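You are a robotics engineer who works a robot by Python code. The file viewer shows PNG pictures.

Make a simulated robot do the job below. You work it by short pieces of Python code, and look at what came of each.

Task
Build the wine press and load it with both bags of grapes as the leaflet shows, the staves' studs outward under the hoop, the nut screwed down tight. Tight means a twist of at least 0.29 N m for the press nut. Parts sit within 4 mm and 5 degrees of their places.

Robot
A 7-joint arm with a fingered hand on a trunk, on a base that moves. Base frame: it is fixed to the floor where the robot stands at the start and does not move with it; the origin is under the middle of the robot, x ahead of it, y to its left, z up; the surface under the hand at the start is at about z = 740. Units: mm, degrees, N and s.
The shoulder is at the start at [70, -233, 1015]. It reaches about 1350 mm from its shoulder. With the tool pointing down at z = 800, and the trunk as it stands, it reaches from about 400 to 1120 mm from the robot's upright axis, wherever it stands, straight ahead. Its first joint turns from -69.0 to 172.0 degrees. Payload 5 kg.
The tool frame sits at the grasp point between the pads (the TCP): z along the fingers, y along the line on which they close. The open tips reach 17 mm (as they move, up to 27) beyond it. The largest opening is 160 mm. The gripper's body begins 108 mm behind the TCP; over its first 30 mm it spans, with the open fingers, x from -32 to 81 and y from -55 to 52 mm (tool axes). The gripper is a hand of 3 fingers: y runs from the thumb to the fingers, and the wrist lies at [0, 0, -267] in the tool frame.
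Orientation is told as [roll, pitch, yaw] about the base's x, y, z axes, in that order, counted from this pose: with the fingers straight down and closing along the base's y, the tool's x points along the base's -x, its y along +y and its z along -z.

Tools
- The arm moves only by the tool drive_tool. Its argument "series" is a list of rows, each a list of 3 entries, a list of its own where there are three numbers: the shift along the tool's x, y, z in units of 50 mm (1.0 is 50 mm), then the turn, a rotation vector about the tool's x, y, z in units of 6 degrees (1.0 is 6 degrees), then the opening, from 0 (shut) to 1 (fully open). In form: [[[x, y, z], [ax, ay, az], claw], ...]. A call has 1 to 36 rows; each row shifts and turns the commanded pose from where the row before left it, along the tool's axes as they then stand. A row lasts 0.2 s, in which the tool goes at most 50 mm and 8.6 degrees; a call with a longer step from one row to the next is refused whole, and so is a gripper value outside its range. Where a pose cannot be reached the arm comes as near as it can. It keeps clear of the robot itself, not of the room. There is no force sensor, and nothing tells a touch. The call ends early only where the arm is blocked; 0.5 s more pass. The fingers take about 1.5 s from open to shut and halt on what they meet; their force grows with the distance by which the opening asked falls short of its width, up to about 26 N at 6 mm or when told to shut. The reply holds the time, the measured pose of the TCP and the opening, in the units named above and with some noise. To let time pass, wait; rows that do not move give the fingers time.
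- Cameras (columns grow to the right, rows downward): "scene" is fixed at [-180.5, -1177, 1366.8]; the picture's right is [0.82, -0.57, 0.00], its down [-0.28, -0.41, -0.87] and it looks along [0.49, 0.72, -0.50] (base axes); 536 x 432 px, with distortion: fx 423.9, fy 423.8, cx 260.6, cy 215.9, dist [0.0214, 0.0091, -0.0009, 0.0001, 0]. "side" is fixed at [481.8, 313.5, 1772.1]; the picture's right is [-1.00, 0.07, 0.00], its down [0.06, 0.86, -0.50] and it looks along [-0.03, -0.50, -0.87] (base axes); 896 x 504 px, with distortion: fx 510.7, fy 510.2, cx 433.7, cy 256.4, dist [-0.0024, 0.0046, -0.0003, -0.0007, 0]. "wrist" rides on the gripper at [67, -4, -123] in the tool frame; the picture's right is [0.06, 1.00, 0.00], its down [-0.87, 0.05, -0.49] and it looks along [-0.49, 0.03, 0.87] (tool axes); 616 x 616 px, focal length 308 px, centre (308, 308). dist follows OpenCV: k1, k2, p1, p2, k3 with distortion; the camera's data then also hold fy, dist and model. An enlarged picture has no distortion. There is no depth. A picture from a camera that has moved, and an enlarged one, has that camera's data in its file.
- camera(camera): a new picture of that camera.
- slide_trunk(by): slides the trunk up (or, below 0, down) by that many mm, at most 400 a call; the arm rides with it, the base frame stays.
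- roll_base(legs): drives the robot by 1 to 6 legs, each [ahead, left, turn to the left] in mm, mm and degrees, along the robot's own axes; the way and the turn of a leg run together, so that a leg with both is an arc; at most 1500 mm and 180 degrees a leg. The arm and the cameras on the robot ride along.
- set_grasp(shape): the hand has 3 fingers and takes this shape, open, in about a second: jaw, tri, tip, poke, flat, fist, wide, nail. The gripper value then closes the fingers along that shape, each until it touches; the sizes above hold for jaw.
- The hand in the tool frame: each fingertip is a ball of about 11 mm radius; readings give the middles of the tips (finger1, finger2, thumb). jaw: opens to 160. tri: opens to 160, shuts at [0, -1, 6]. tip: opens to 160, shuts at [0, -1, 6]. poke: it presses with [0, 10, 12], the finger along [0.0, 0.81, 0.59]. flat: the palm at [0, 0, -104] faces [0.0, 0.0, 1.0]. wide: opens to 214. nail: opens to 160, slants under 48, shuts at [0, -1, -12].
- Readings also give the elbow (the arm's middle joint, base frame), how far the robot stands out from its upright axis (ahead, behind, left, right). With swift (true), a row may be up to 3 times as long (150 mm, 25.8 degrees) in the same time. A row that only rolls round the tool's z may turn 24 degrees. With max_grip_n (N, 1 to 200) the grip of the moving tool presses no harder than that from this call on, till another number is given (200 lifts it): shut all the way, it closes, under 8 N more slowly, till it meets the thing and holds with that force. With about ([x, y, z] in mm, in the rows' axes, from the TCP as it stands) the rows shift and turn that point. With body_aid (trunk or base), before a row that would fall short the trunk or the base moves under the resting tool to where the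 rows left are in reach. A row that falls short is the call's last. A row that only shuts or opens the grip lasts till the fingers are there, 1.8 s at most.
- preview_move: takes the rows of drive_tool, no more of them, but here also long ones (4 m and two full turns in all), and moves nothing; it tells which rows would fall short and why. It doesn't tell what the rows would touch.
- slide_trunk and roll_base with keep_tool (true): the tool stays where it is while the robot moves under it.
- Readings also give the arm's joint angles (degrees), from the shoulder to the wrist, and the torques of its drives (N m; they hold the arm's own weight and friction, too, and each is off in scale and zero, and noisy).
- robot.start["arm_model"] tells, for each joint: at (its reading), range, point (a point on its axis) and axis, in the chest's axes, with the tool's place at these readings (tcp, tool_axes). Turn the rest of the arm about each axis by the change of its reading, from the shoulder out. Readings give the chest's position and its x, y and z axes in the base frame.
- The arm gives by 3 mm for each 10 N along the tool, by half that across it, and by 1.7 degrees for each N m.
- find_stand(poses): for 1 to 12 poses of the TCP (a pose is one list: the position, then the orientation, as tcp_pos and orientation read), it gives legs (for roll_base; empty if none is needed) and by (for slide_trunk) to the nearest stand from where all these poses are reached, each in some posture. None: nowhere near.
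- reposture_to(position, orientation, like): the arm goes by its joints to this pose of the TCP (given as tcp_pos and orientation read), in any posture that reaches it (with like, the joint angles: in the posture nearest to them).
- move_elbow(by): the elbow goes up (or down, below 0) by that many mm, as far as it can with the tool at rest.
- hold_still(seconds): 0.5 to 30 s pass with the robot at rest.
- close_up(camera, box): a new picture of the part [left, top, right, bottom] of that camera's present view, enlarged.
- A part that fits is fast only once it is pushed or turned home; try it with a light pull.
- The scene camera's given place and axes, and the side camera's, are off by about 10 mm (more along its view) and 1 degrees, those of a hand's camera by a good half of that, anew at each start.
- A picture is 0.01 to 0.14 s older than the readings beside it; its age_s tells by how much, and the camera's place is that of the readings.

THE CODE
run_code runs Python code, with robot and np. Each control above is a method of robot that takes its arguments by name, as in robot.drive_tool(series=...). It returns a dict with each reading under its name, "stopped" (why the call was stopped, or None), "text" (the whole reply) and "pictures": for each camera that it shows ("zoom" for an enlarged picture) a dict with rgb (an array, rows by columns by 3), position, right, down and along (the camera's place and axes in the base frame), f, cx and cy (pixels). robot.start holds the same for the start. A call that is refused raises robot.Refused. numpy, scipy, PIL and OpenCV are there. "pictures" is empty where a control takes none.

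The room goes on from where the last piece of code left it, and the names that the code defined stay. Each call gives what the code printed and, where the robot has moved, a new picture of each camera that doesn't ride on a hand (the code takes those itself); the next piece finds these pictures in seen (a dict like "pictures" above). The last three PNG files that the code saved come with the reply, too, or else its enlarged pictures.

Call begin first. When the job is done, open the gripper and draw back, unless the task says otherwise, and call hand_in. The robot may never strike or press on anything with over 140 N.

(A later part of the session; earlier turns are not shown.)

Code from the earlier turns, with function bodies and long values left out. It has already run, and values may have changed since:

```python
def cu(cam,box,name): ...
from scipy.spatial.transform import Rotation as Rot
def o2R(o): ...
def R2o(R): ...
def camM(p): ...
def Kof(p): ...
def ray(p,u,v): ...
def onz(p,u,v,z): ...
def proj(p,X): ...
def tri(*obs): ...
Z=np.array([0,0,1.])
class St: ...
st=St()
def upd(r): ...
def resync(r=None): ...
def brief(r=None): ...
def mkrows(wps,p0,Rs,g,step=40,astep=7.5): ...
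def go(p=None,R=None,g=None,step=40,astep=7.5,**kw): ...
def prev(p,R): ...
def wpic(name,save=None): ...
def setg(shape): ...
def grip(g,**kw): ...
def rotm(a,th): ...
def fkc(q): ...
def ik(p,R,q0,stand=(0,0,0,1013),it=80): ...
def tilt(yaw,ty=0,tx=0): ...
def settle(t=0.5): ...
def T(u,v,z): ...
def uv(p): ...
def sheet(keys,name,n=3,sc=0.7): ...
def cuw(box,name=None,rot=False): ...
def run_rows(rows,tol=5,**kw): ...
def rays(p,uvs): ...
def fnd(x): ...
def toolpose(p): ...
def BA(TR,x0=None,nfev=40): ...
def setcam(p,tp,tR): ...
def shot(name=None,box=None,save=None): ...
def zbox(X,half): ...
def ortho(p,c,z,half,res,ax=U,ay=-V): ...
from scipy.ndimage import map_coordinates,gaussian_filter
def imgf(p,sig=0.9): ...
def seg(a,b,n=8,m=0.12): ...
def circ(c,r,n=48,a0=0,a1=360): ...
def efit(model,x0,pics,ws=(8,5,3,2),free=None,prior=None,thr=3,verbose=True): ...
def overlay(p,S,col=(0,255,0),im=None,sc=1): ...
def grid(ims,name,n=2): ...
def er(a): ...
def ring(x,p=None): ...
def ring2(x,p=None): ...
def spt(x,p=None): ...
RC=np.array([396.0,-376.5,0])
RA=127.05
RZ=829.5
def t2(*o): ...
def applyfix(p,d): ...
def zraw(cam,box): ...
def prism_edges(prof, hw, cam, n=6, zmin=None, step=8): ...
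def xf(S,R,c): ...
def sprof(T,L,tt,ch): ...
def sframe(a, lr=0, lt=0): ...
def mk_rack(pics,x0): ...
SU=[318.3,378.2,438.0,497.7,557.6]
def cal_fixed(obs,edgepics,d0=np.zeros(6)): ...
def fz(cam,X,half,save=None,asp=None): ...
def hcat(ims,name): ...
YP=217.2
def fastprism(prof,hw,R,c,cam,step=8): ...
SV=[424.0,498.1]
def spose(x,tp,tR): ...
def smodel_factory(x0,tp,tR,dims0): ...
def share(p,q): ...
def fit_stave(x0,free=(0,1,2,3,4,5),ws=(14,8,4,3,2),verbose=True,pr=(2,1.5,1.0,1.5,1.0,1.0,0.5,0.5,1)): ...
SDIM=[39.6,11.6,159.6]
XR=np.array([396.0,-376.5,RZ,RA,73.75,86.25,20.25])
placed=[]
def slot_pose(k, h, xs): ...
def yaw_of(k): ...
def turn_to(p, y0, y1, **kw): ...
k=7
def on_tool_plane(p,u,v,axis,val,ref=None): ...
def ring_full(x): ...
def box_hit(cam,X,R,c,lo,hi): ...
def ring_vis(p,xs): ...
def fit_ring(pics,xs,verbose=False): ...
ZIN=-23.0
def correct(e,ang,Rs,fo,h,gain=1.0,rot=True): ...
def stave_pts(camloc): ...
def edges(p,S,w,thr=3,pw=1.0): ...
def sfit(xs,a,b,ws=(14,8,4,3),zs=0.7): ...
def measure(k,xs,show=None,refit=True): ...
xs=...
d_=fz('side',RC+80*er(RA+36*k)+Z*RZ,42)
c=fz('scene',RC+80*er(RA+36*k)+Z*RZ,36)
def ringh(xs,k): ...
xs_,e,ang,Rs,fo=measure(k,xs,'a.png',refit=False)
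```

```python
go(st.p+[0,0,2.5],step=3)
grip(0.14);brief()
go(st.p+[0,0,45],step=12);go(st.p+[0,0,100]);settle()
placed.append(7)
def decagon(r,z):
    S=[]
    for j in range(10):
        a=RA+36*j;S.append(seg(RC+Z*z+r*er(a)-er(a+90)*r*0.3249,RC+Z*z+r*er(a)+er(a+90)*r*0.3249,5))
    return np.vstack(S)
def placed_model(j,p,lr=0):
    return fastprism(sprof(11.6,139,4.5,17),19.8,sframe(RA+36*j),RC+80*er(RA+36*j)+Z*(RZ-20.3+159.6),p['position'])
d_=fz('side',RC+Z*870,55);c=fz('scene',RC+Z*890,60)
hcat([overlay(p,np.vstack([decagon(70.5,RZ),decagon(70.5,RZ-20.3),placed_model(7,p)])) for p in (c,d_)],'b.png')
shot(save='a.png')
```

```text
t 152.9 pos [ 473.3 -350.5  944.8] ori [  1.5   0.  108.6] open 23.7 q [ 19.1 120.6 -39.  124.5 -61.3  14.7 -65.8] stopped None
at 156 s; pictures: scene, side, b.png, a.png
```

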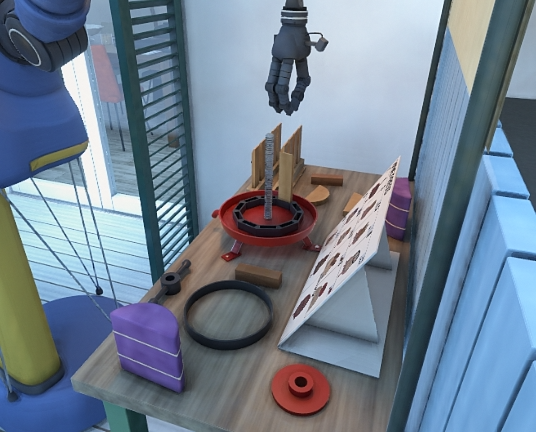

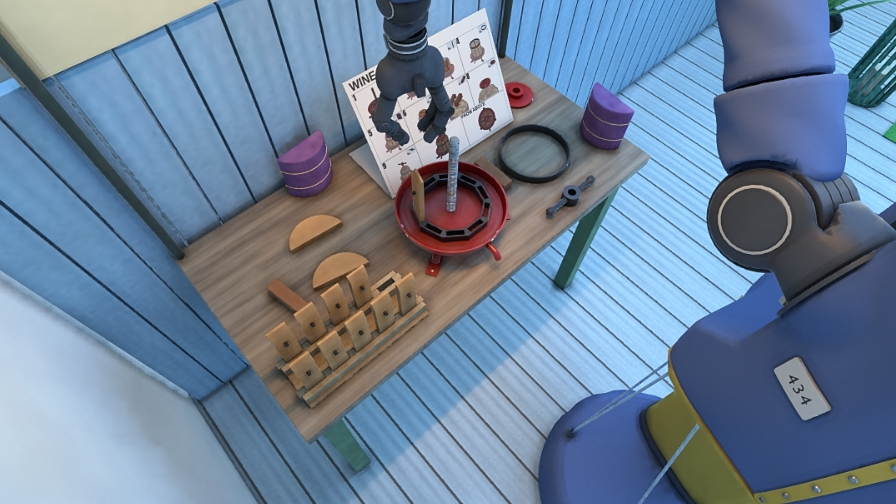

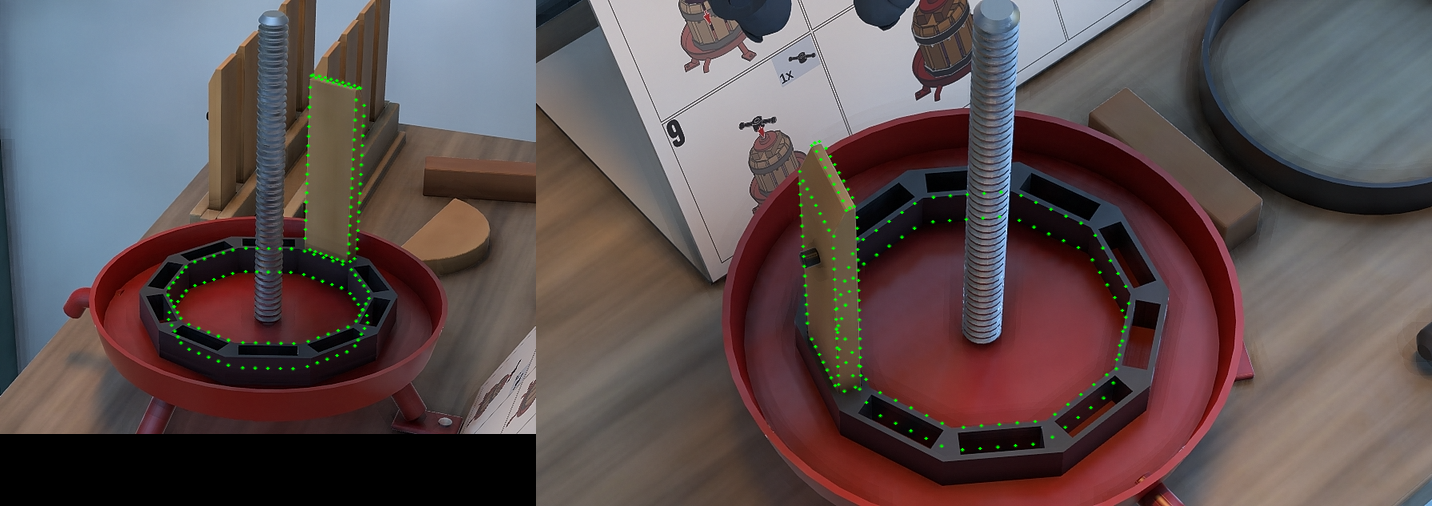

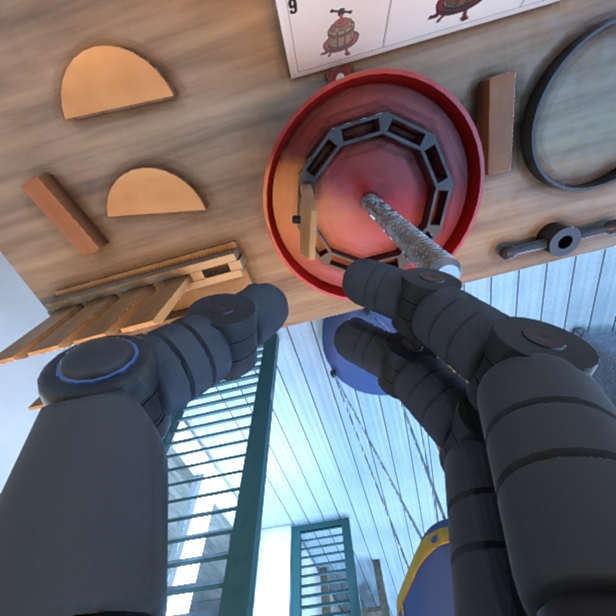

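```python
st.yaw=yaw_of(7)
XS0=np.r_[0,2.4,-23.2,1.1,-0.1,-0.3,SDIM]
def pick(i,j):
    if st.p[2]<1085: go([st.p[0],st.p[1],1085])
    P=T(SU[i],SV[j]-1.2,1085)
    st.g=0.19;turn_to(P,st.yaw,YP);st.yaw=YP
    go(T(SU[i],SV[j]-1.2,945));settle()
    p=shot(box=[230,110,400,280])
    def m(x,p_): return xf(S_,sframe(127.2),T(x[0],x[1],913))
    S_=prism_edges(sprof(11.6,60,4.5,17),19.8,sframe(127.2).T@(p['position']-T(SU[i],SV[j],913)),step=4);S_=S_[S_[:,2]>-50]
    x=efit(m,[SU[i],SV[j]],[p],ws=(8,4,2),verbose=False)
    print('pick',i,j,'seen off',x-[SU[i],SV[j]],'q',st.last['joint angles'])
    assert np.abs(x-[SU[i],SV[j]]).max()<3
    go(T(SU[i],SV[j]-1.2,889.5),step=15);settle()
    grip(0,max_grip_n=18);grip(0)
    assert 8<st.last['opening']<13,st.last['opening']
    go(st.p+[0,0,36],step=8);go([st.p[0],st.p[1],1100],step=35);settle()
    assert 8<st.last['opening']<13,st.last['opening']
    a=shot(box=[210,185,420,395]);b=share(shot(box=[255,160,365,270]),a)
    x,m=sfit(XS0,a,b,ws=(20,12,6,3));print('inhand',x[:6],st.last['opening'])
    return x
def hover(k,xs):
    pt,Rt=slot_pose(k,25,xs)
    go([st.p[0],st.p[1],1185]);turn_to([pt[0],pt[1],1185],st.yaw,yaw_of(k));st.yaw=yaw_of(k)
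    go([pt[0],pt[1],1130],Rt);go(pt,Rt,step=22);settle();print('q',st.last['joint angles'])
    xs,e,ang,Rs,fo=measure(k,xs)
    assert np.abs(e[:2]).max()<5 and np.abs(ang).max()<3
    correct(e,ang,Rs,fo,5)
    return xs
def insert(k,xs):
    for att in range(4):
        for i in range(6):
            xs[2]=ZIN;xs,e,ang,Rs,fo=measure(k,xs,'m.png')
            assert np.abs(e[:2]).max()<4 and np.abs(ang).max()<3
            if np.abs(e[:2]).max()<0.32 and e[2]<4: break
            correct(e,ang,Rs,fo,2.5,gain=0.55 if np.abs(e[:2]).max()<1.2 else 0.75,rot=bool(np.abs(ang).max()>0.7))
        z0=st.p[2]-e[2]
        go([st.p[0],st.p[1],z0-4.5],step=2);settle();h=ringh(xs,k);print('  entered?',h)
        if h[2]<-3.0: break
        go([st.p[0],st.p[1],z0+3],step=3);settle()
    else: raise RuntimeError('not entered')
    go(np.array([st.p[0],st.p[1],z0-12])-Rs@[h[0]*.5,h[1]*.5,0],step=4);settle();h=ringh(xs,k);print('  mid',h)
    assert h[2]<-10
    go([st.p[0],st.p[1],z0-23],step=3);settle();h=ringh(xs,k);print('  seated',h)
    assert -22.3<h[2]<-19.3
    go(st.p+[0,0,2.3],step=3);grip(0.14)
    go(st.p+[0,0,45],step=12);go([st.p[0],st.p[1],1090]);placed.append(k)
def look(name='b.png'):
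    d_=fz('side',RC+Z*890,60);c=fz('scene',RC+Z*900,64);hcat([c['rgb'],d_['rgb']],name);return c,d_
xs=pick(1,1);xs=hover(6,xs);insert(6,xs);look()
```

```text
pick 1 1 seen off [ 0.38 -1.08] q [-20.1, 130.0, -3.9, 120.2, -46.9, 18.8, -153.5]
inhand [  1.23   2.16 -23.26   0.9   -0.51   0.84] 9.5
q [24.5, 123.7, -42.3, 120.0, -64.0, 19.9, -38.5]
foot t,n,h [-0.56 -0.31 22.59] ang [-0.35  0.83 -0.42] | inhand [  1.55   2.   -23.26   0.75  -1.19   1.21] | ring [-0.25 -0.37 -1.06  0.03]
foot t,n,h [0.63 0.03 5.31] ang [-0.07 -0.37  0.72] | inhand [  1.35   1.94 -22.97   0.8   -0.65   0.56] | ring [-0.6   0.6  -0.28  0.05]
foot t,n,h [ 0.48 -0.52  2.9 ] ang [-0.1  -0.22  0.21] | inhand [  1.38   1.91 -22.97   0.79  -0.65   0.56] | ring [ 0.5   0.53 -0.34  0.06]
foot t,n,h [ 0.52 -0.12  1.95] ang [-0.15 -0.23  0.18] | inhand [  1.37   1.89 -22.96   0.78  -0.65   0.58] | ring [ 0.27  0.41 -0.25  0.06]
foot t,n,h [ 0.31 -0.51  3.13] ang [-0.14 -0.21  0.22] | inhand [  1.39   1.9  -22.97   0.79  -0.65   0.56] | ring [0.58 1.21 0.14 0.08]
foot t,n,h [ 0.37 -0.1   2.33] ang [-0.12 -0.26  0.19] | inhand [  1.38   1.89 -22.96   0.78  -0.65   0.57] | ring [-0.37  0.44 -0.65  0.05]
foot t,n,h [ 0.4  -0.03  2.37] ang [-0.11 -0.26  0.19] | inhand [  1.39   1.89 -22.98   0.79  -0.65   0.56] | ring [-0.37  0.48 -0.67  0.05]
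  entered? [0.54 0.3  0.55]
foot t,n,h [ 1.55 -0.63  3.81] ang [-0.53 -0.84  1.12] | inhand [  1.46   1.6  -23.32   0.31  -0.1   -0.35] | ring [ 0.18  0.41 -1.06  0.1 ]
foot t,n,h [-4.72  0.15  2.68] ang [-0.17  1.39 -0.51] | inhand [  1.73   1.45 -23.08   0.01  -1.55   0.79] | ring [ 0.91  0.36  0.44 -0.01]
Traceback (most recent call last):
  File "code42", line 51, in <module>
    xs=pick(1,1);xs=hover(6,xs);insert(6,xs);look()
                                ~~~~~~^^^^^^
  File "code42", line 35, in insert
    assert np.abs(e[:2]).max()<4 and np.abs(ang).max()<3
           ^^^^^^^^^^^^^^^^^^^^^^^^^^^^^^^^^^^^^^^^^^^^^
AssertionError
at 189 s; pictures: scene, side, m.png
```

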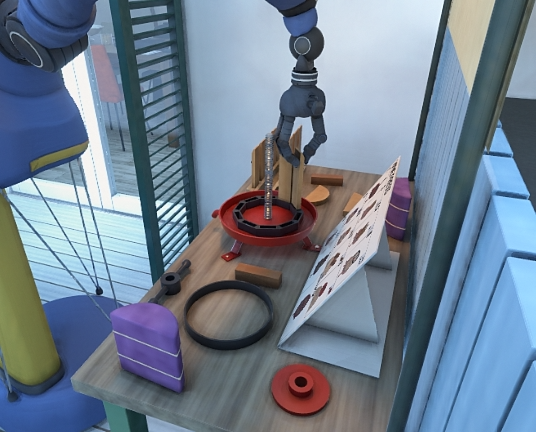

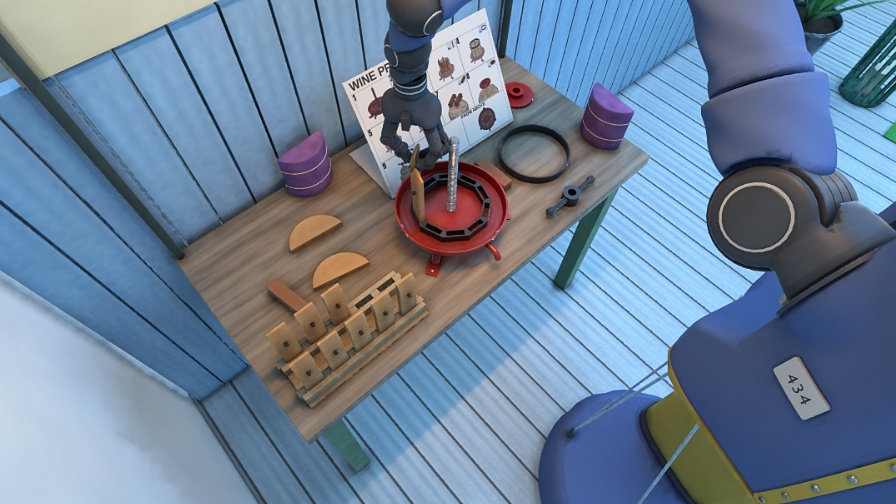

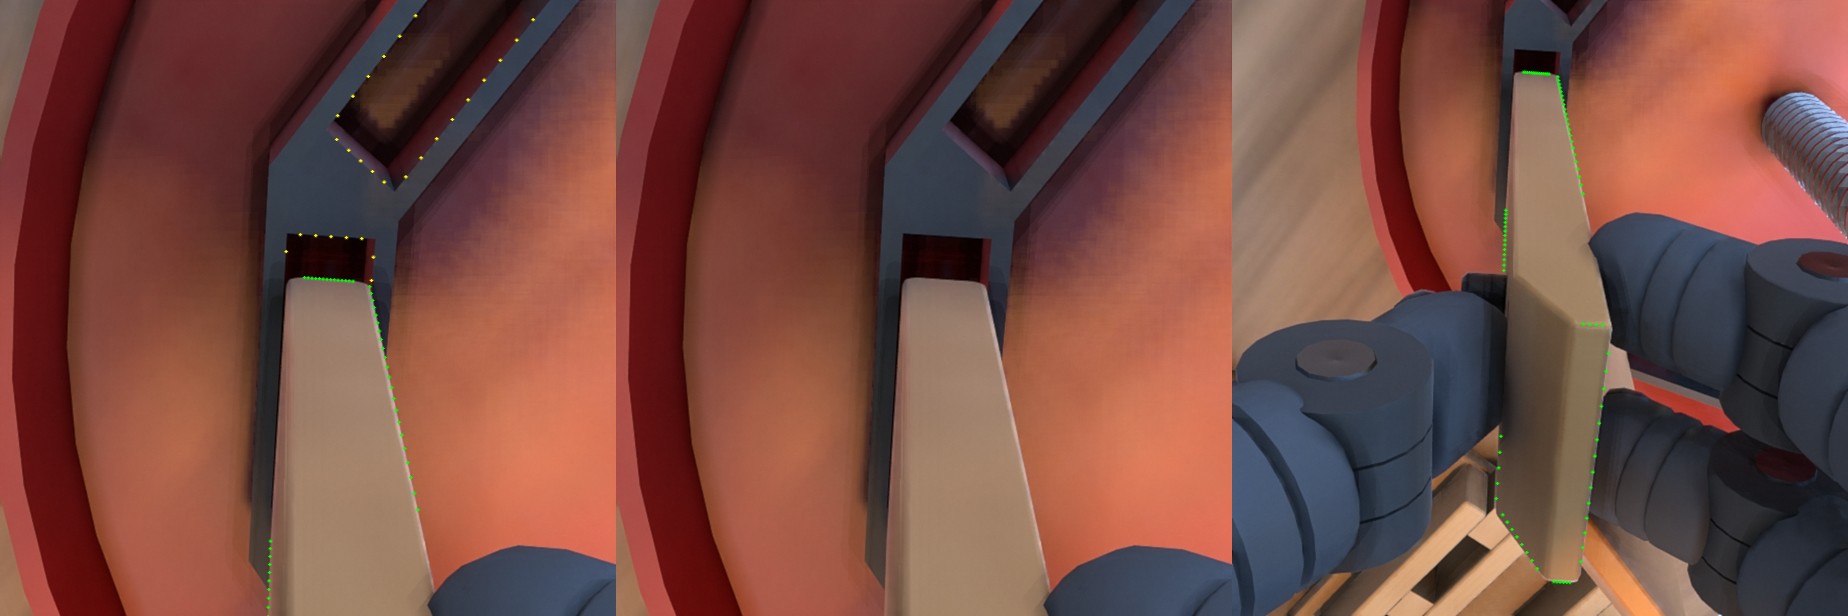

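```python
def foot_init(x,a,b):
    x=np.array(x,float);R,c=spose(x,a['tp'],a['tR']);W,Tt,L=SDIM
    f=lambda x:proj(b,xf(np.array([[W/2-.25,0,-L+.25,0,1,0]]),*spose(x,a['tp'],a['tR']))[:,:3])[0]
    u,v=f(x);I=imgf(b,)[:,int(u)-18:int(u)+18,:2].mean((1,2));v0=int(v)-50
    g=I[v0+3:v0+103]-I[v0-3:v0+97];j=int(np.argmax(g));vv=v0+j
    y=x.copy();y[4]+=0.1;sl=(f(y)[1]-v)/0.1
    x[4]+=(vv-v)/sl;return x,g[j]
def measure(k,xs,show=None,refit=True):
    a=shot(box=[210,185,420,395]);b=share(shot(box=[255,160,365,270]),a);c=share(shot(box=[285,40,515,270]),a)
    x,gg=foot_init(xs,a,b)
    x,m=sfit(x,a,b,ws=(10,6,4,3),zs=0.4)
    if not refit: x=np.array(xs)
    xr_,mr=fit_ring([c,b],x)
    R,top=spose(x,a['tp'],a['tR']);foot=top-R[:,2]*SDIM[2]
    az=xr_[3]+36*k;Rs=sframe(az);sc=xr_[:3]+80*er(az)
    e=Rs.T@(foot-sc);ang=np.degrees(Rot.from_matrix(Rs.T@R).as_rotvec())
    print('foot',e,'ang',ang,'| inhand',x[:6],'| ring',xr_-XR[:4],round(gg))
    st.meas=(a,b,c)
    if show:
        hcat([overlay(b,mr(xr_,b),(255,255,0),overlay(b,m(x,b))),b['rgb'],overlay(a,m(x,a))],show)
    return x,e,ang,Rs,foot-a['tp']
def correct(e,ang,Rs,fo,h,gain=1.0,rot=True,up=12):
    dR=Rot.from_rotvec(-Rs@np.radians(ang)*(1 if rot else 0)).as_matrix()
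    dp=Rs@np.array([-e[0]*gain,-e[1]*gain,h-e[2]]);P=st.p+dp+fo-dR@fo;Rn=dR@st.R
    rows,_,_=mkrows([(P+[0,0,up],Rn),(P+[0,0,up],Rn)],st.p,st.R,st.g,12);rows+=mkrows([(P,Rn)],P+[0,0,up],Rn,st.g,4)[0]
    run_rows(rows);settle()
def insert(k,xs):
    for att in range(4):
        for i in range(7):
            xs[2]=ZIN;xs,e,ang,Rs,fo=measure(k,xs,'m.png')
            assert np.abs(e[:2]).max()<6 and np.abs(ang).max()<3
            if np.abs(e[:2]).max()<0.25 and e[2]<4 and abs(ang[2])<0.5 and (i>0 or att==0): break
            correct(e,ang,Rs,fo,2.5,gain=0.85,rot=bool(np.abs(ang[:2]).max()>0.9 or abs(ang[2])>0.45))
        z0=st.p[2]-e[2]
        go([st.p[0],st.p[1],z0-3.5],step=2);settle();h=ringh(xs,k);print('  entered?',h)
        if h[2]<-2.0: break
        go([st.p[0],st.p[1],z0+3],step=3);settle()
    else: raise RuntimeError('not entered')
    go(np.array([st.p[0],st.p[1],z0-12])-Rs@[h[0]*.5,h[1]*.5,0],step=4);settle();h=ringh(xs,k);print('  mid',h)
    assert h[2]<-10
    go([st.p[0],st.p[1],z0-23],step=3);settle();h=ringh(xs,k);print('  seated',h)
    assert -22.3<h[2]<-19.3
    go(st.p+[0,0,2.3],step=3);grip(0.14)
    go(st.p+[0,0,45],step=12);go([st.p[0],st.p[1],1090]);placed.append(k)
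xs=np.r_[1.73,1.45,-23.08,0.01,-1.55,0.79,SDIM]
insert(6,xs);look()
```

```text
foot [-4.72  0.16  2.67] ang [-0.16  1.39 -0.51] | inhand [  1.73   1.47 -23.07   0.02  -1.54   0.78] | ring [ 0.91  0.36  0.43 -0.01] 97
foot [1.35 0.07 2.28] ang [ 0.41 -0.6   0.41] | inhand [  1.48   1.7  -23.02   0.37  -1.01   0.36] | ring [-0.33  0.56 -0.08  0.07] 80
foot [0.45 1.75 3.08] ang [ 1.06 -0.76  1.26] | inhand [  1.68   1.63 -21.44   0.97  -0.82  -0.48] | ring [ 0.02 -0.3  -0.46  0.05] 85
foot [0.17 0.37 2.17] ang [-0.03  0.3  -0.31] | inhand [  2.51   1.28 -23.22   0.73  -1.1   -0.43] | ring [ 0.8   0.41 -0.32  0.08] 51
foot [0.97 0.52 2.59] ang [-0.12 -0.18 -0.11] | inhand [  2.38   1.31 -23.15   0.65  -0.62  -0.62] | ring [-0.34  0.51 -0.46  0.08] 57
foot [0.95 0.51 2.8 ] ang [-0.1  -0.29 -0.09] | inhand [  2.31   1.4  -23.     0.88  -0.53  -0.64] | ring [-0.02  0.3  -0.02  0.14] 65
foot [-0.9  -0.69  4.26] ang [-0.23  0.38  0.06] | inhand [  2.8    1.43 -22.77   0.74  -1.17  -0.77] | ring [-0.15  0.87 -0.74  0.13] 100
  entered? [-0.99 -0.52 -6.64]
DEVIATION [-0.74 -0.64  5.48]
t: 205.3
tcp_pos: [474.1, -398.4, 956.5]
orientation: [0.9, 0.7, 72.4]
opening: 9.7
shape: jaw
fingertips: [[15.0, 13.2, 4.6], [-15.7, 13.4, 3.6], [0.5, -8.9, 2.0]]
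joint angles: [23.8, 121.5, -44.1, 120.3, -62.5, 16.4, -36.2]
joint torques: [4.17, 30.33, 7.69, -3.12, 0.57, 0.49, 0.45]
elbow: [105.0, -515.6, 1502.6]
joints allow a turn about the tool's z of: [210.0, -140.0]
trunk travel left (down, up): [-633.0, 307.0]
robot x, y, heading: [-125.6, 172.2, 20.2]
stands out: [435.0, 280.0, 280.0, 824.0]
chest position: [-125.8, 167.3, 1241.7]
chest axes: [[0.9393, 0.3431, -0.0006], [-0.343, 0.9393, 0.0054], [0.0024, -0.0049, 1.0]]
Traceback (most recent call last):
  File "code43", line 47, in <module>
    insert(6,xs);look()
    ~~~~~~^^^^^^
  File "code43", line 40, in insert
    go(np.array([st.p[0],st.p[1],z0-12])-Rs@[h[0]*.5,h[1]*.5,0],step=4);settle();h=ringh(xs,k);print('  mid',h)
    ~~^^^^^^^^^^^^^^^^^^^^^^^^^^^^^^^^^^^^^^^^^^^^^^^^^^^^^^^^^^^^^^^^^
  File "code7", line 39, in go
    return run_rows(rows,**kw)
  File "code19", line 13, in run_rows
    print('DEVIATION',st.mp-st.p); print(r['text']); raise RuntimeError('deviation')
                                                     ^^^^^^^^^^^^^^^^^^^^^^^^^^^^^^^
RuntimeError: deviation
at 205 s; pictures: scene, side, m.png
```

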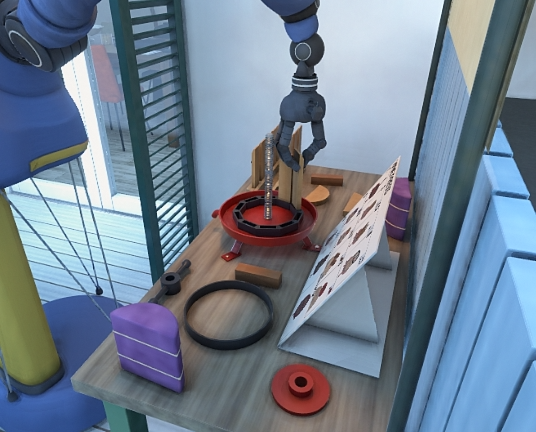

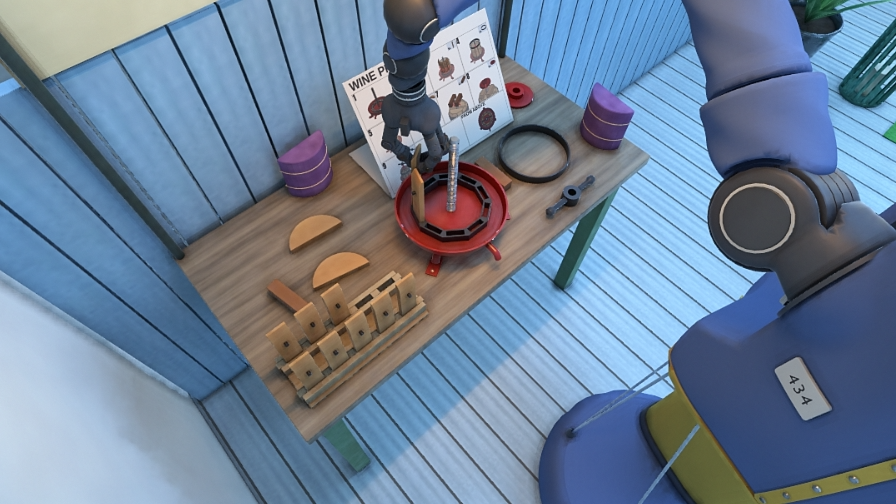

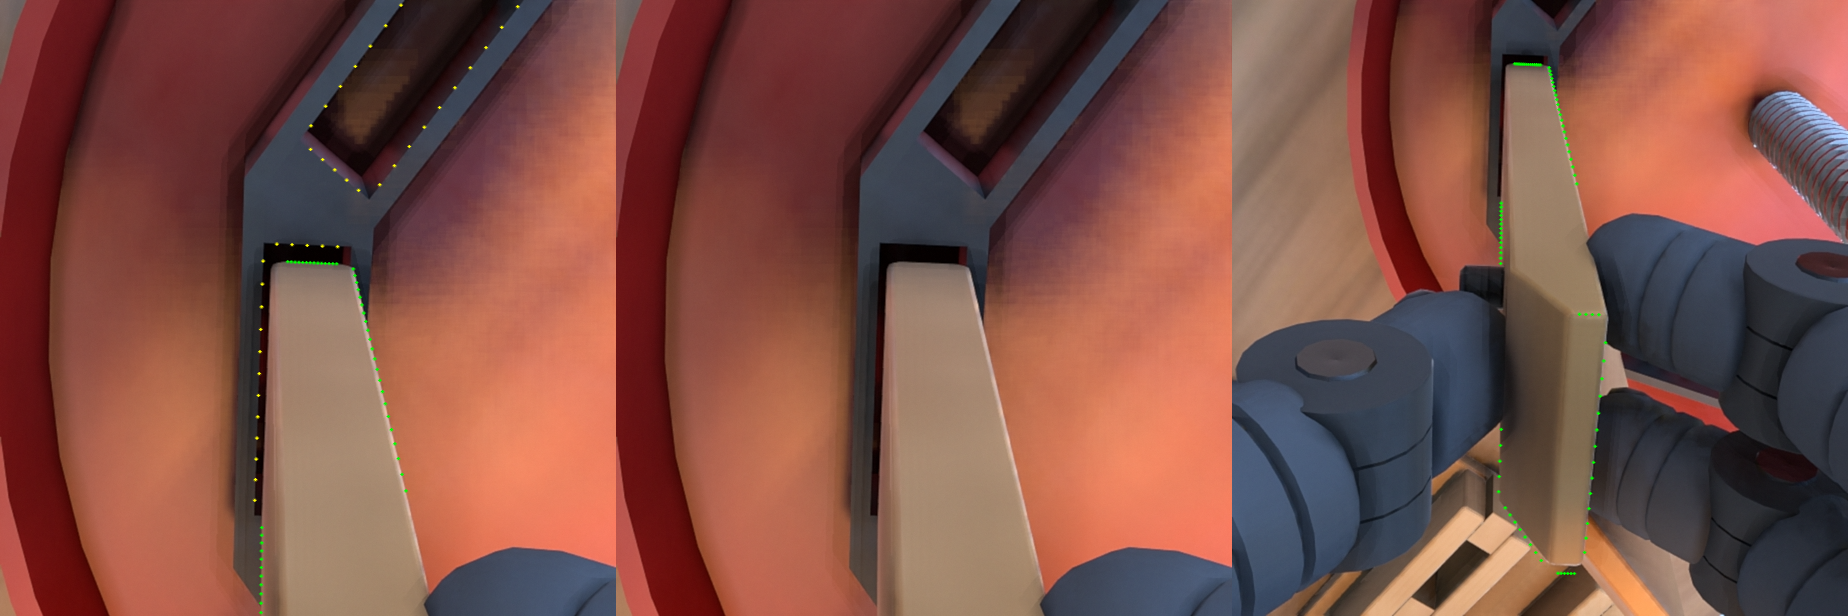

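```python
a=shot(box=[210,185,420,395]);b=share(shot(box=[255,160,365,270]),a)
P=RC+80*er(RA+36*6)
d_=fz('side',P+Z*900,42);c=fz('scene',P+Z*900,45)
hcat([c['rgb'],d_['rgb']],'b.png')
go(st.p+[0,0,7],step=4);settle();brief();print(st.last['fingertips'])
a2=shot(box=[210,185,420,395])
hcat([b['rgb'],a['rgb'],a2['rgb']],'a.png')
```

```text
t 206.4 pos [ 473.6 -398.4  957.4] ori [ 0.9  0.8 72.4] open 9.4 q [ 23.8 121.7 -43.9 120.5 -62.7  16.6 -36.1] stopped None
[[14.3, 13.4, 5.5], [-14.8, 12.5, 5.2], [0.5, -8.9, 2.0]]
at 206 s; pictures: scene, side, b.png, a.png
```

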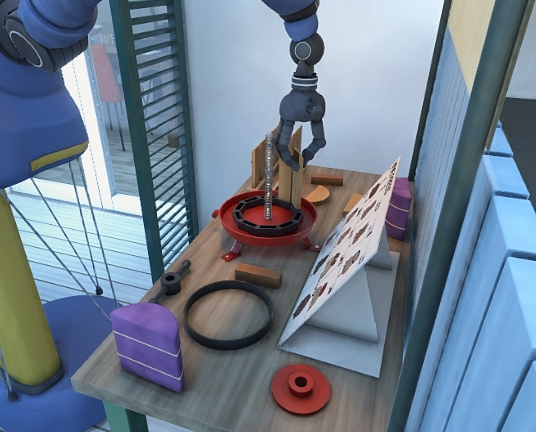

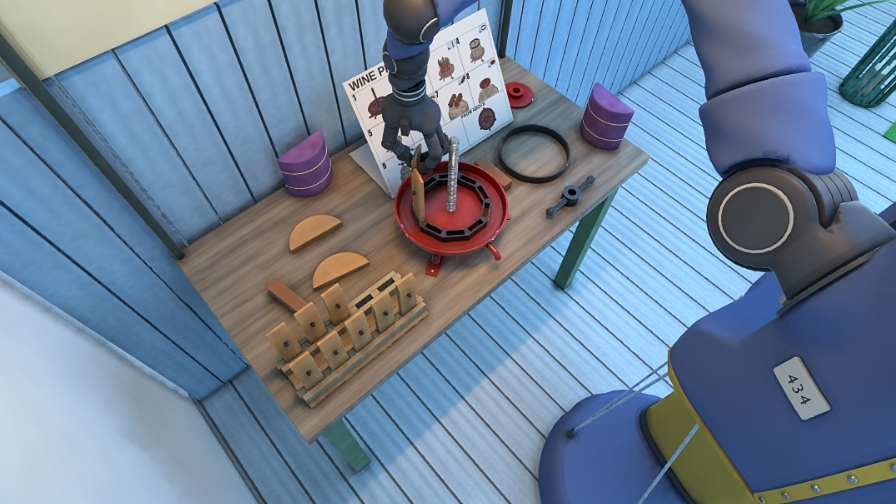

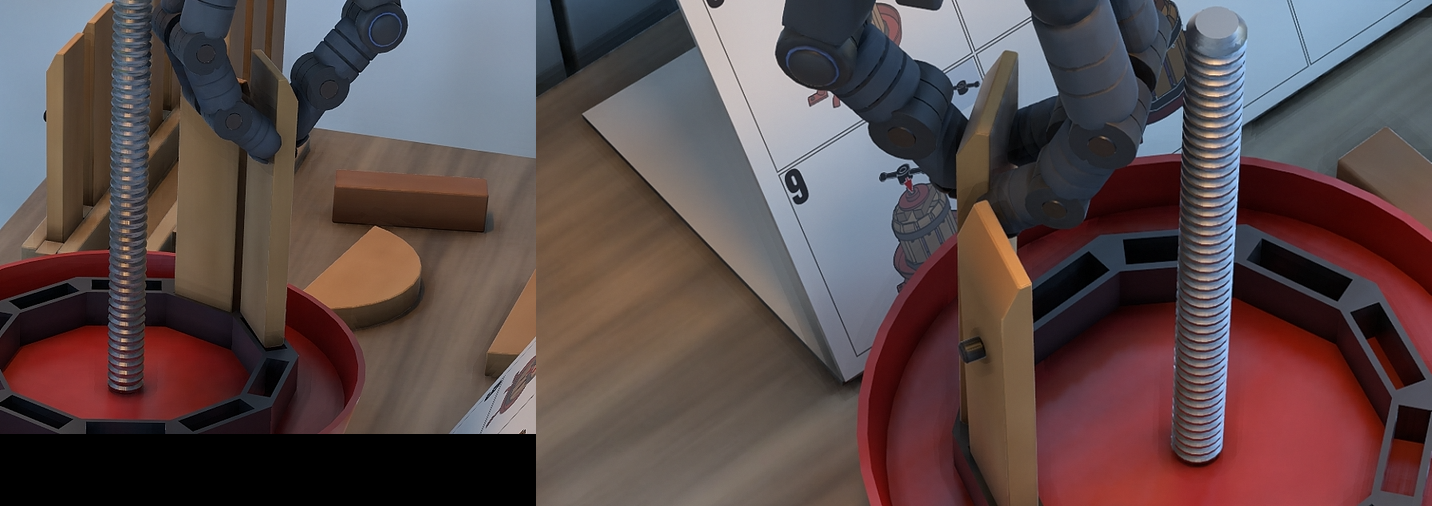

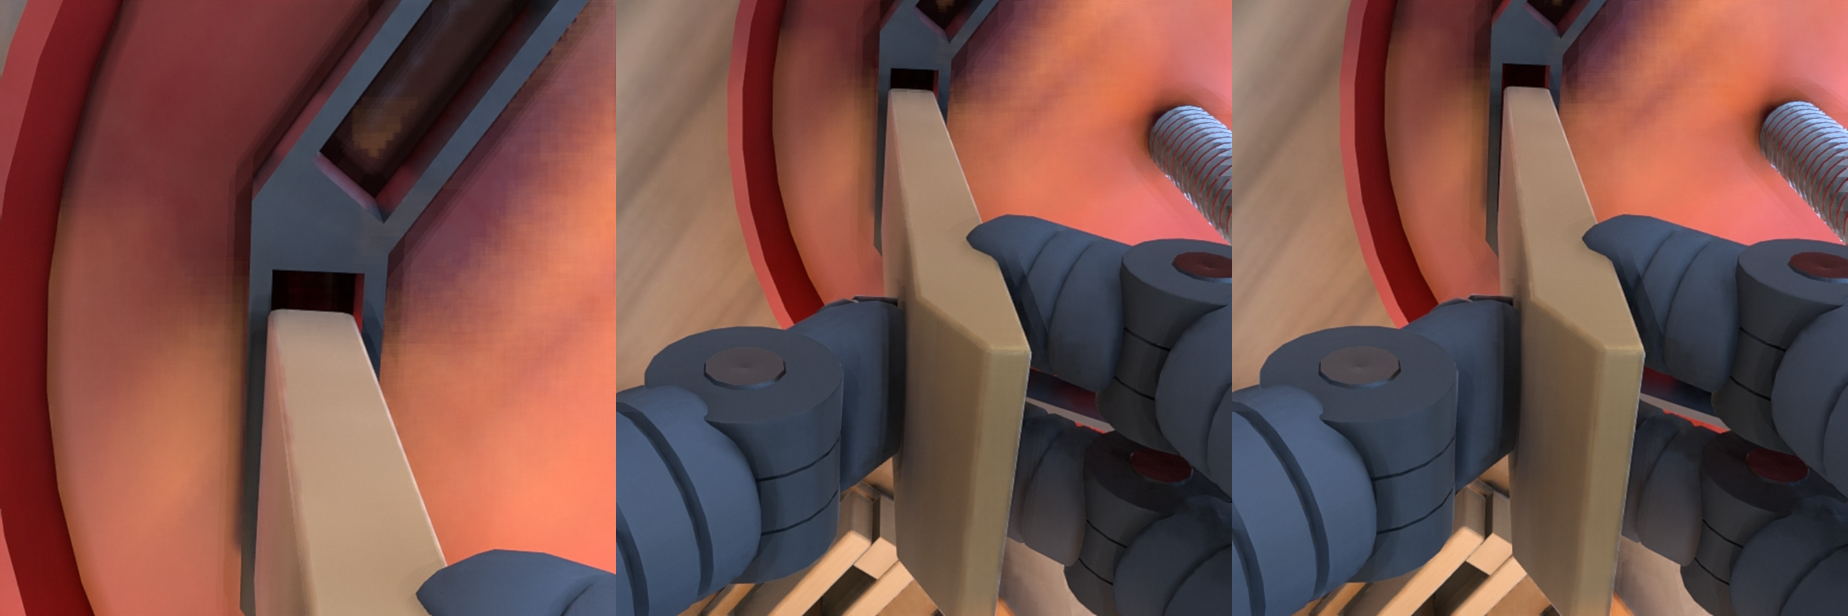

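```python
go(st.p+[0,0,60],step=15);settle();print(st.last['fingertips'],st.last['opening'])
def inhand(x,show=None,zs=3,ws=(24,14,8,4,3)):
    a=shot(box=[200,185,430,415]);b=share(shot(box=[255,160,365,270]),a)
    x,m=sfit(x,a,b,ws=ws,zs=zs)
    if show: hcat([overlay(b,m(x,b)),overlay(a,m(x,a))],show)
    print('inhand',x[:6],st.last['fingertips'],st.last['opening'])
    return x
x=np.r_[3,4,-32,2.0,-2.5,0,SDIM]
x=inhand(x);x=inhand(x,'a.png')
for i in range(3):
    go(st.p+[0,0,12],step=12);go(st.p-[0,0,12],step=4);settle();x=inhand(x,'b.png',ws=(14,8,4,3))
look('c.png')
```

```text
[[14.8, 13.3, 4.2], [-14.8, 12.5, 5.2], [0.0, -10.0, 2.9]] 7.6
inhand [  2.96   3.07 -31.79   0.93  -3.01   0.04] [[14.8, 13.3, 4.2], [-14.8, 12.5, 5.2], [0.0, -10.0, 2.9]] 7.6
inhand [  4.03   2.86 -32.76   0.89  -3.32  -0.15] [[14.8, 13.3, 4.2], [-14.8, 12.5, 5.2], [0.0, -10.0, 2.9]] 7.6
inhand [  4.03   2.82 -32.76   0.86  -3.32  -0.11] [[14.8, 13.3, 4.2], [-14.8, 12.5, 5.2], [0.0, -10.0, 2.9]] 7.5
inhand [  2.98   3.01 -31.8    0.89  -3.02   0.04] [[14.8, 13.3, 4.2], [-14.8, 12.5, 5.2], [0.0, -10.0, 2.9]] 7.5
inhand [  4.03   2.77 -32.75   0.83  -3.32  -0.1 ] [[14.8, 13.3, 4.2], [-14.8, 12.5, 5.2], [0.0, -10.0, 2.9]] 7.5
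at 214 s; pictures: scene, side, a.png, b.png, c.png
```

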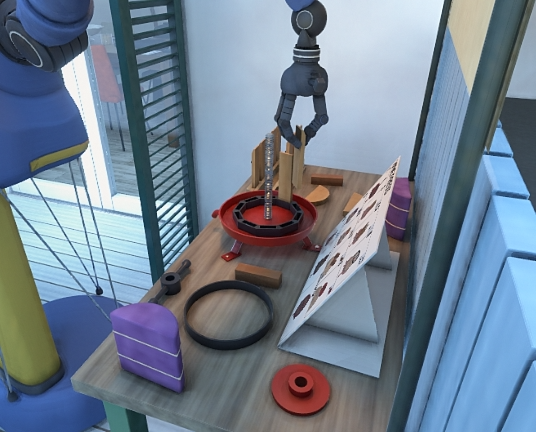

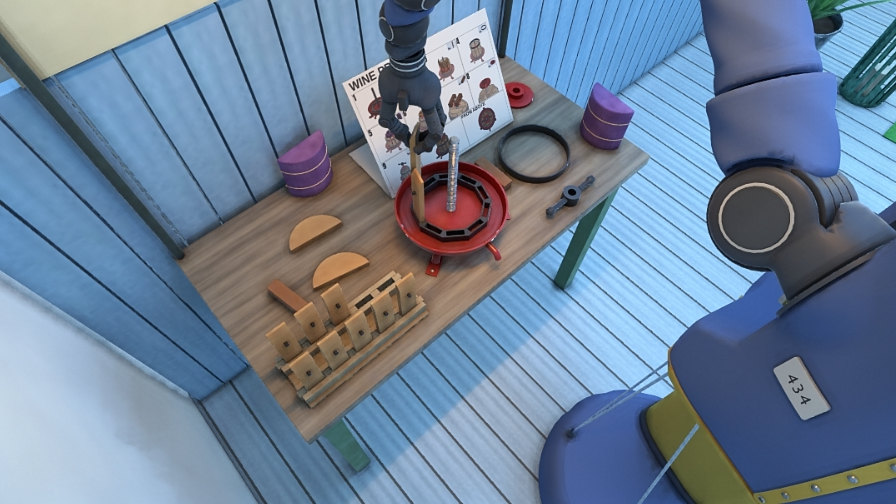

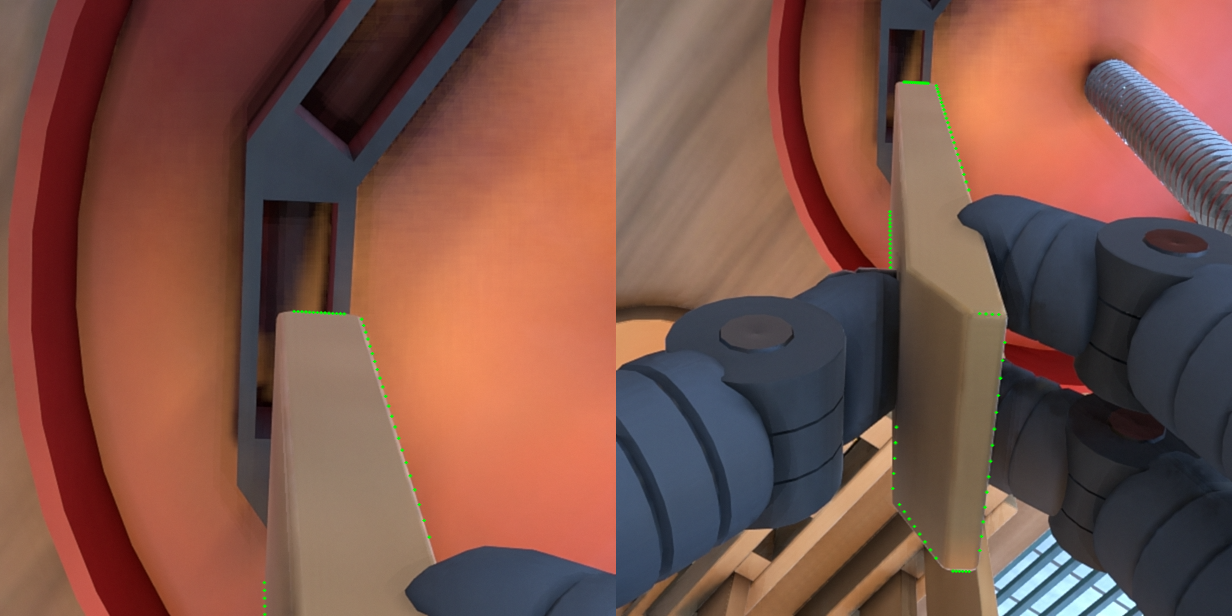

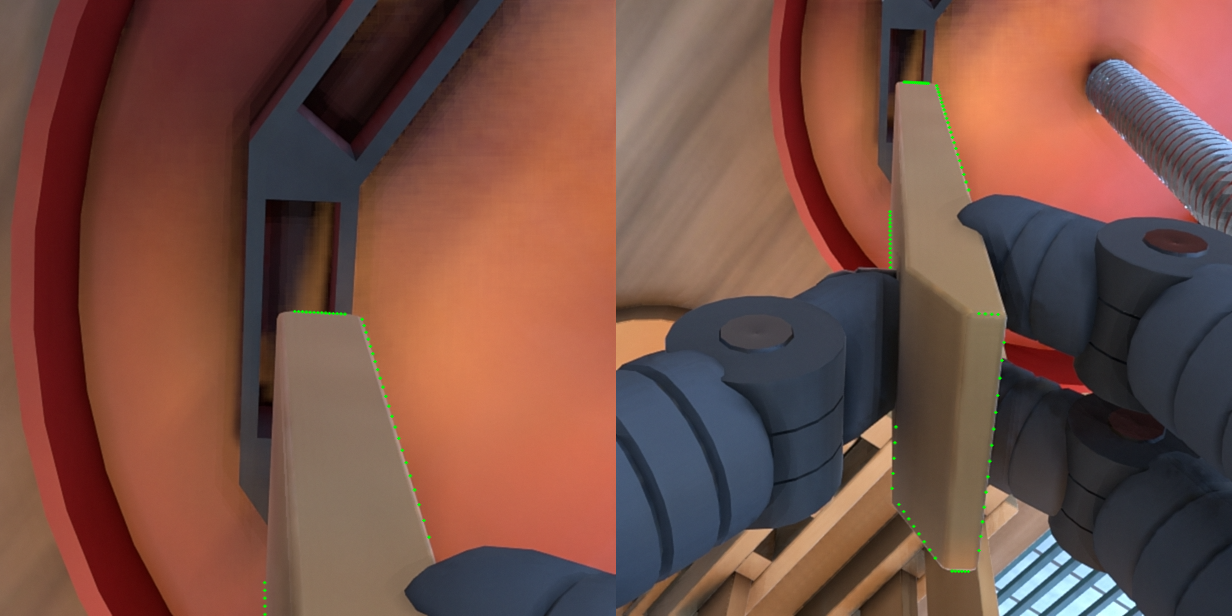

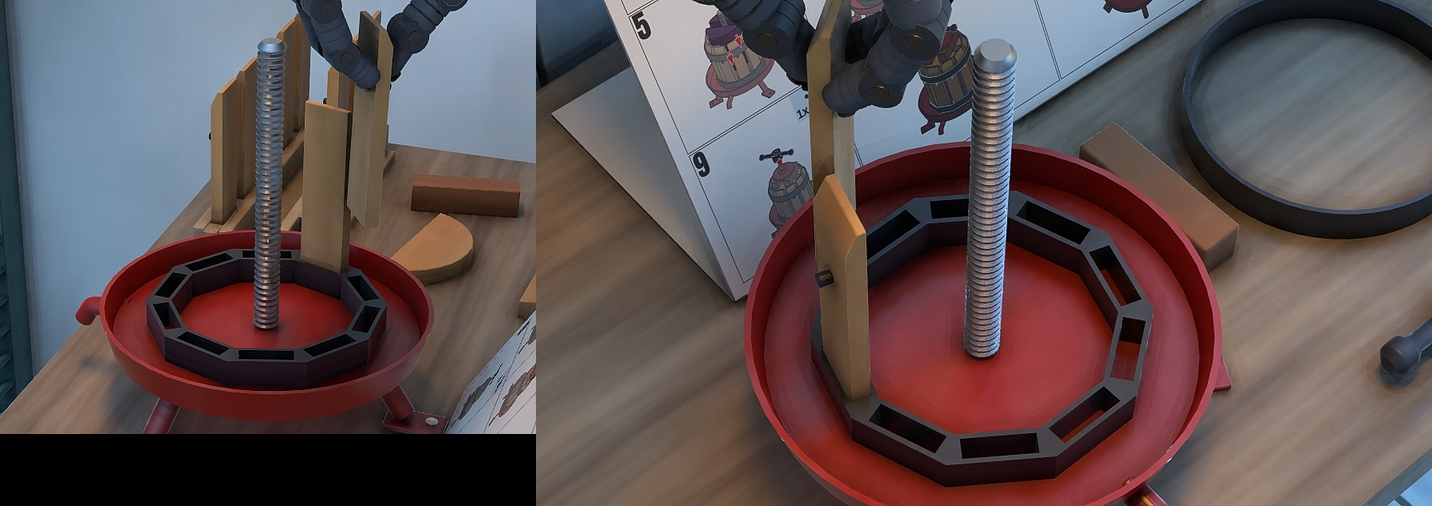

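```python
def measure(k,xs,show=None,refit=True):
    a=shot(box=[200,185,430,415]);b=share(shot(box=[255,160,365,270]),a);c=share(shot(box=[285,40,515,270]),a)
    x,gg=foot_init(xs,a,b)
    x,m=sfit(x,a,b,ws=(10,6,4,3),zs=0.4)
    if not refit: x=np.array(xs)
    xr_,mr=fit_ring([c,b],x)
    R,top=spose(x,a['tp'],a['tR']);foot=top-R[:,2]*SDIM[2]
    az=xr_[3]+36*k;Rs=sframe(az);sc=xr_[:3]+80*er(az)
    e=Rs.T@(foot-sc);ang=np.degrees(Rot.from_matrix(Rs.T@R).as_rotvec())
    print('foot',e,'ang',ang,'| inhand',x[:6],'|',st.last['opening'])
    st.meas=(a,b,c)
    if show:
        hcat([overlay(b,mr(xr_,b),(255,255,0),overlay(b,m(x,b))),b['rgb'],overlay(a,m(x,a))],show)
    return x,e,ang,Rs,foot-a['tp']
def align(k,xs,lean,zin,nmax=6,force=False):
    for i in range(nmax+1):
        xs[2]=zin;xs,e,ang,Rs,fo=measure(k,xs,'m.png');da=ang-lean
        assert np.abs(e[:2]).max()<6 and np.abs(da).max()<3.5
        if np.abs(e[:2]).max()<(0.25 if i<4 else 0.35) and e[2]<4 and abs(ang[2])<0.5 and not(force and i==0): return xs,e,Rs,True
        if i<nmax: correct(e,da,Rs,fo,2.2,gain=0.85,rot=bool(np.abs(da[:2]).max()>0.7 or abs(da[2])>0.4),up=8)
    return xs,e,Rs,False
def insert(k,xs,lean,zin=ZIN):
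    for att in range(3):
        xs,e,Rs,ok=align(k,xs,lean,zin,force=att>0)
        if not ok: st.xs=xs;raise RuntimeError('not aligned')
        z0=st.p[2]-e[2]
        go([st.p[0],st.p[1],z0-3.2],step=2);settle();h=ringh(xs,k);print('  entered?',h)
        if h[2]<-2.0: break
        go([st.p[0],st.p[1],z0+3],step=3);settle()
    else: st.xs=xs;raise RuntimeError('not entered')
    st.xs=xs
    go([st.p[0],st.p[1],z0-7],step=3);settle();h=ringh(xs,k);print('  mid',h)
    assert h[2]<-5.7
    go([st.p[0],st.p[1],z0-18],step=4);settle();h=ringh(xs,k);print('  mid',h)
    assert h[2]<-16.5
    go([st.p[0],st.p[1],z0-22.7],step=3);settle();h=ringh(xs,k);print('  seated',h)
    assert -22.6<h[2]<-19.0
    go(st.p+[0,0,2.0],step=3);grip(0.14)
    go(st.p+[0,0,50],step=12);go([st.p[0],st.p[1],1090]);placed.append(k)
xs=x.copy();xs[2]=-32.3;k=6;lean=np.array([0.5,1.3,0])
xs,e,ang,Rs,fo=measure(k,xs)
correct(e,ang-lean,Rs,fo,25,up=5)
xs[2]=-32.3;xs,e,ang,Rs,fo=measure(k,xs)
correct(e,ang-lean,Rs,fo,3,up=5)
insert(6,xs,lean,-32.3);look()
```

```text
foot [-4.84 -1.11 61.28] ang [-0.08  2.58 -0.6 ] | inhand [  4.01   2.77 -32.73   0.83  -3.32  -0.13] | 7.5
foot [ 0.77 -3.58 25.06] ang [-0.99  0.33  0.49] | inhand [  3.62   1.84 -32.96  -0.39  -2.57  -0.73] | 8.0
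foot [-0.17  0.45  3.17] ang [ 0.65  1.4  -0.01] | inhand [  3.63   1.78 -32.94  -0.49  -2.57  -0.74] | 8.0
foot [0.39 0.4  2.05] ang [ 0.65  1.37 -0.05] | inhand [  3.67   1.77 -32.98  -0.49  -2.59  -0.71] | 8.0
foot [-0.07  0.08  2.  ] ang [ 0.66  1.36 -0.03] | inhand [  3.66   1.79 -32.96  -0.48  -2.58  -0.73] | 8.0
  entered? [ 0.12 -0.37 -2.69]
  mid [-0.03 -0.2  -6.05]
  mid [ -0.39  -0.07 -17.79]
  seated [ -0.6    0.26 -20.29]
at 232 s; pictures: scene, side, m.png, b.png
```

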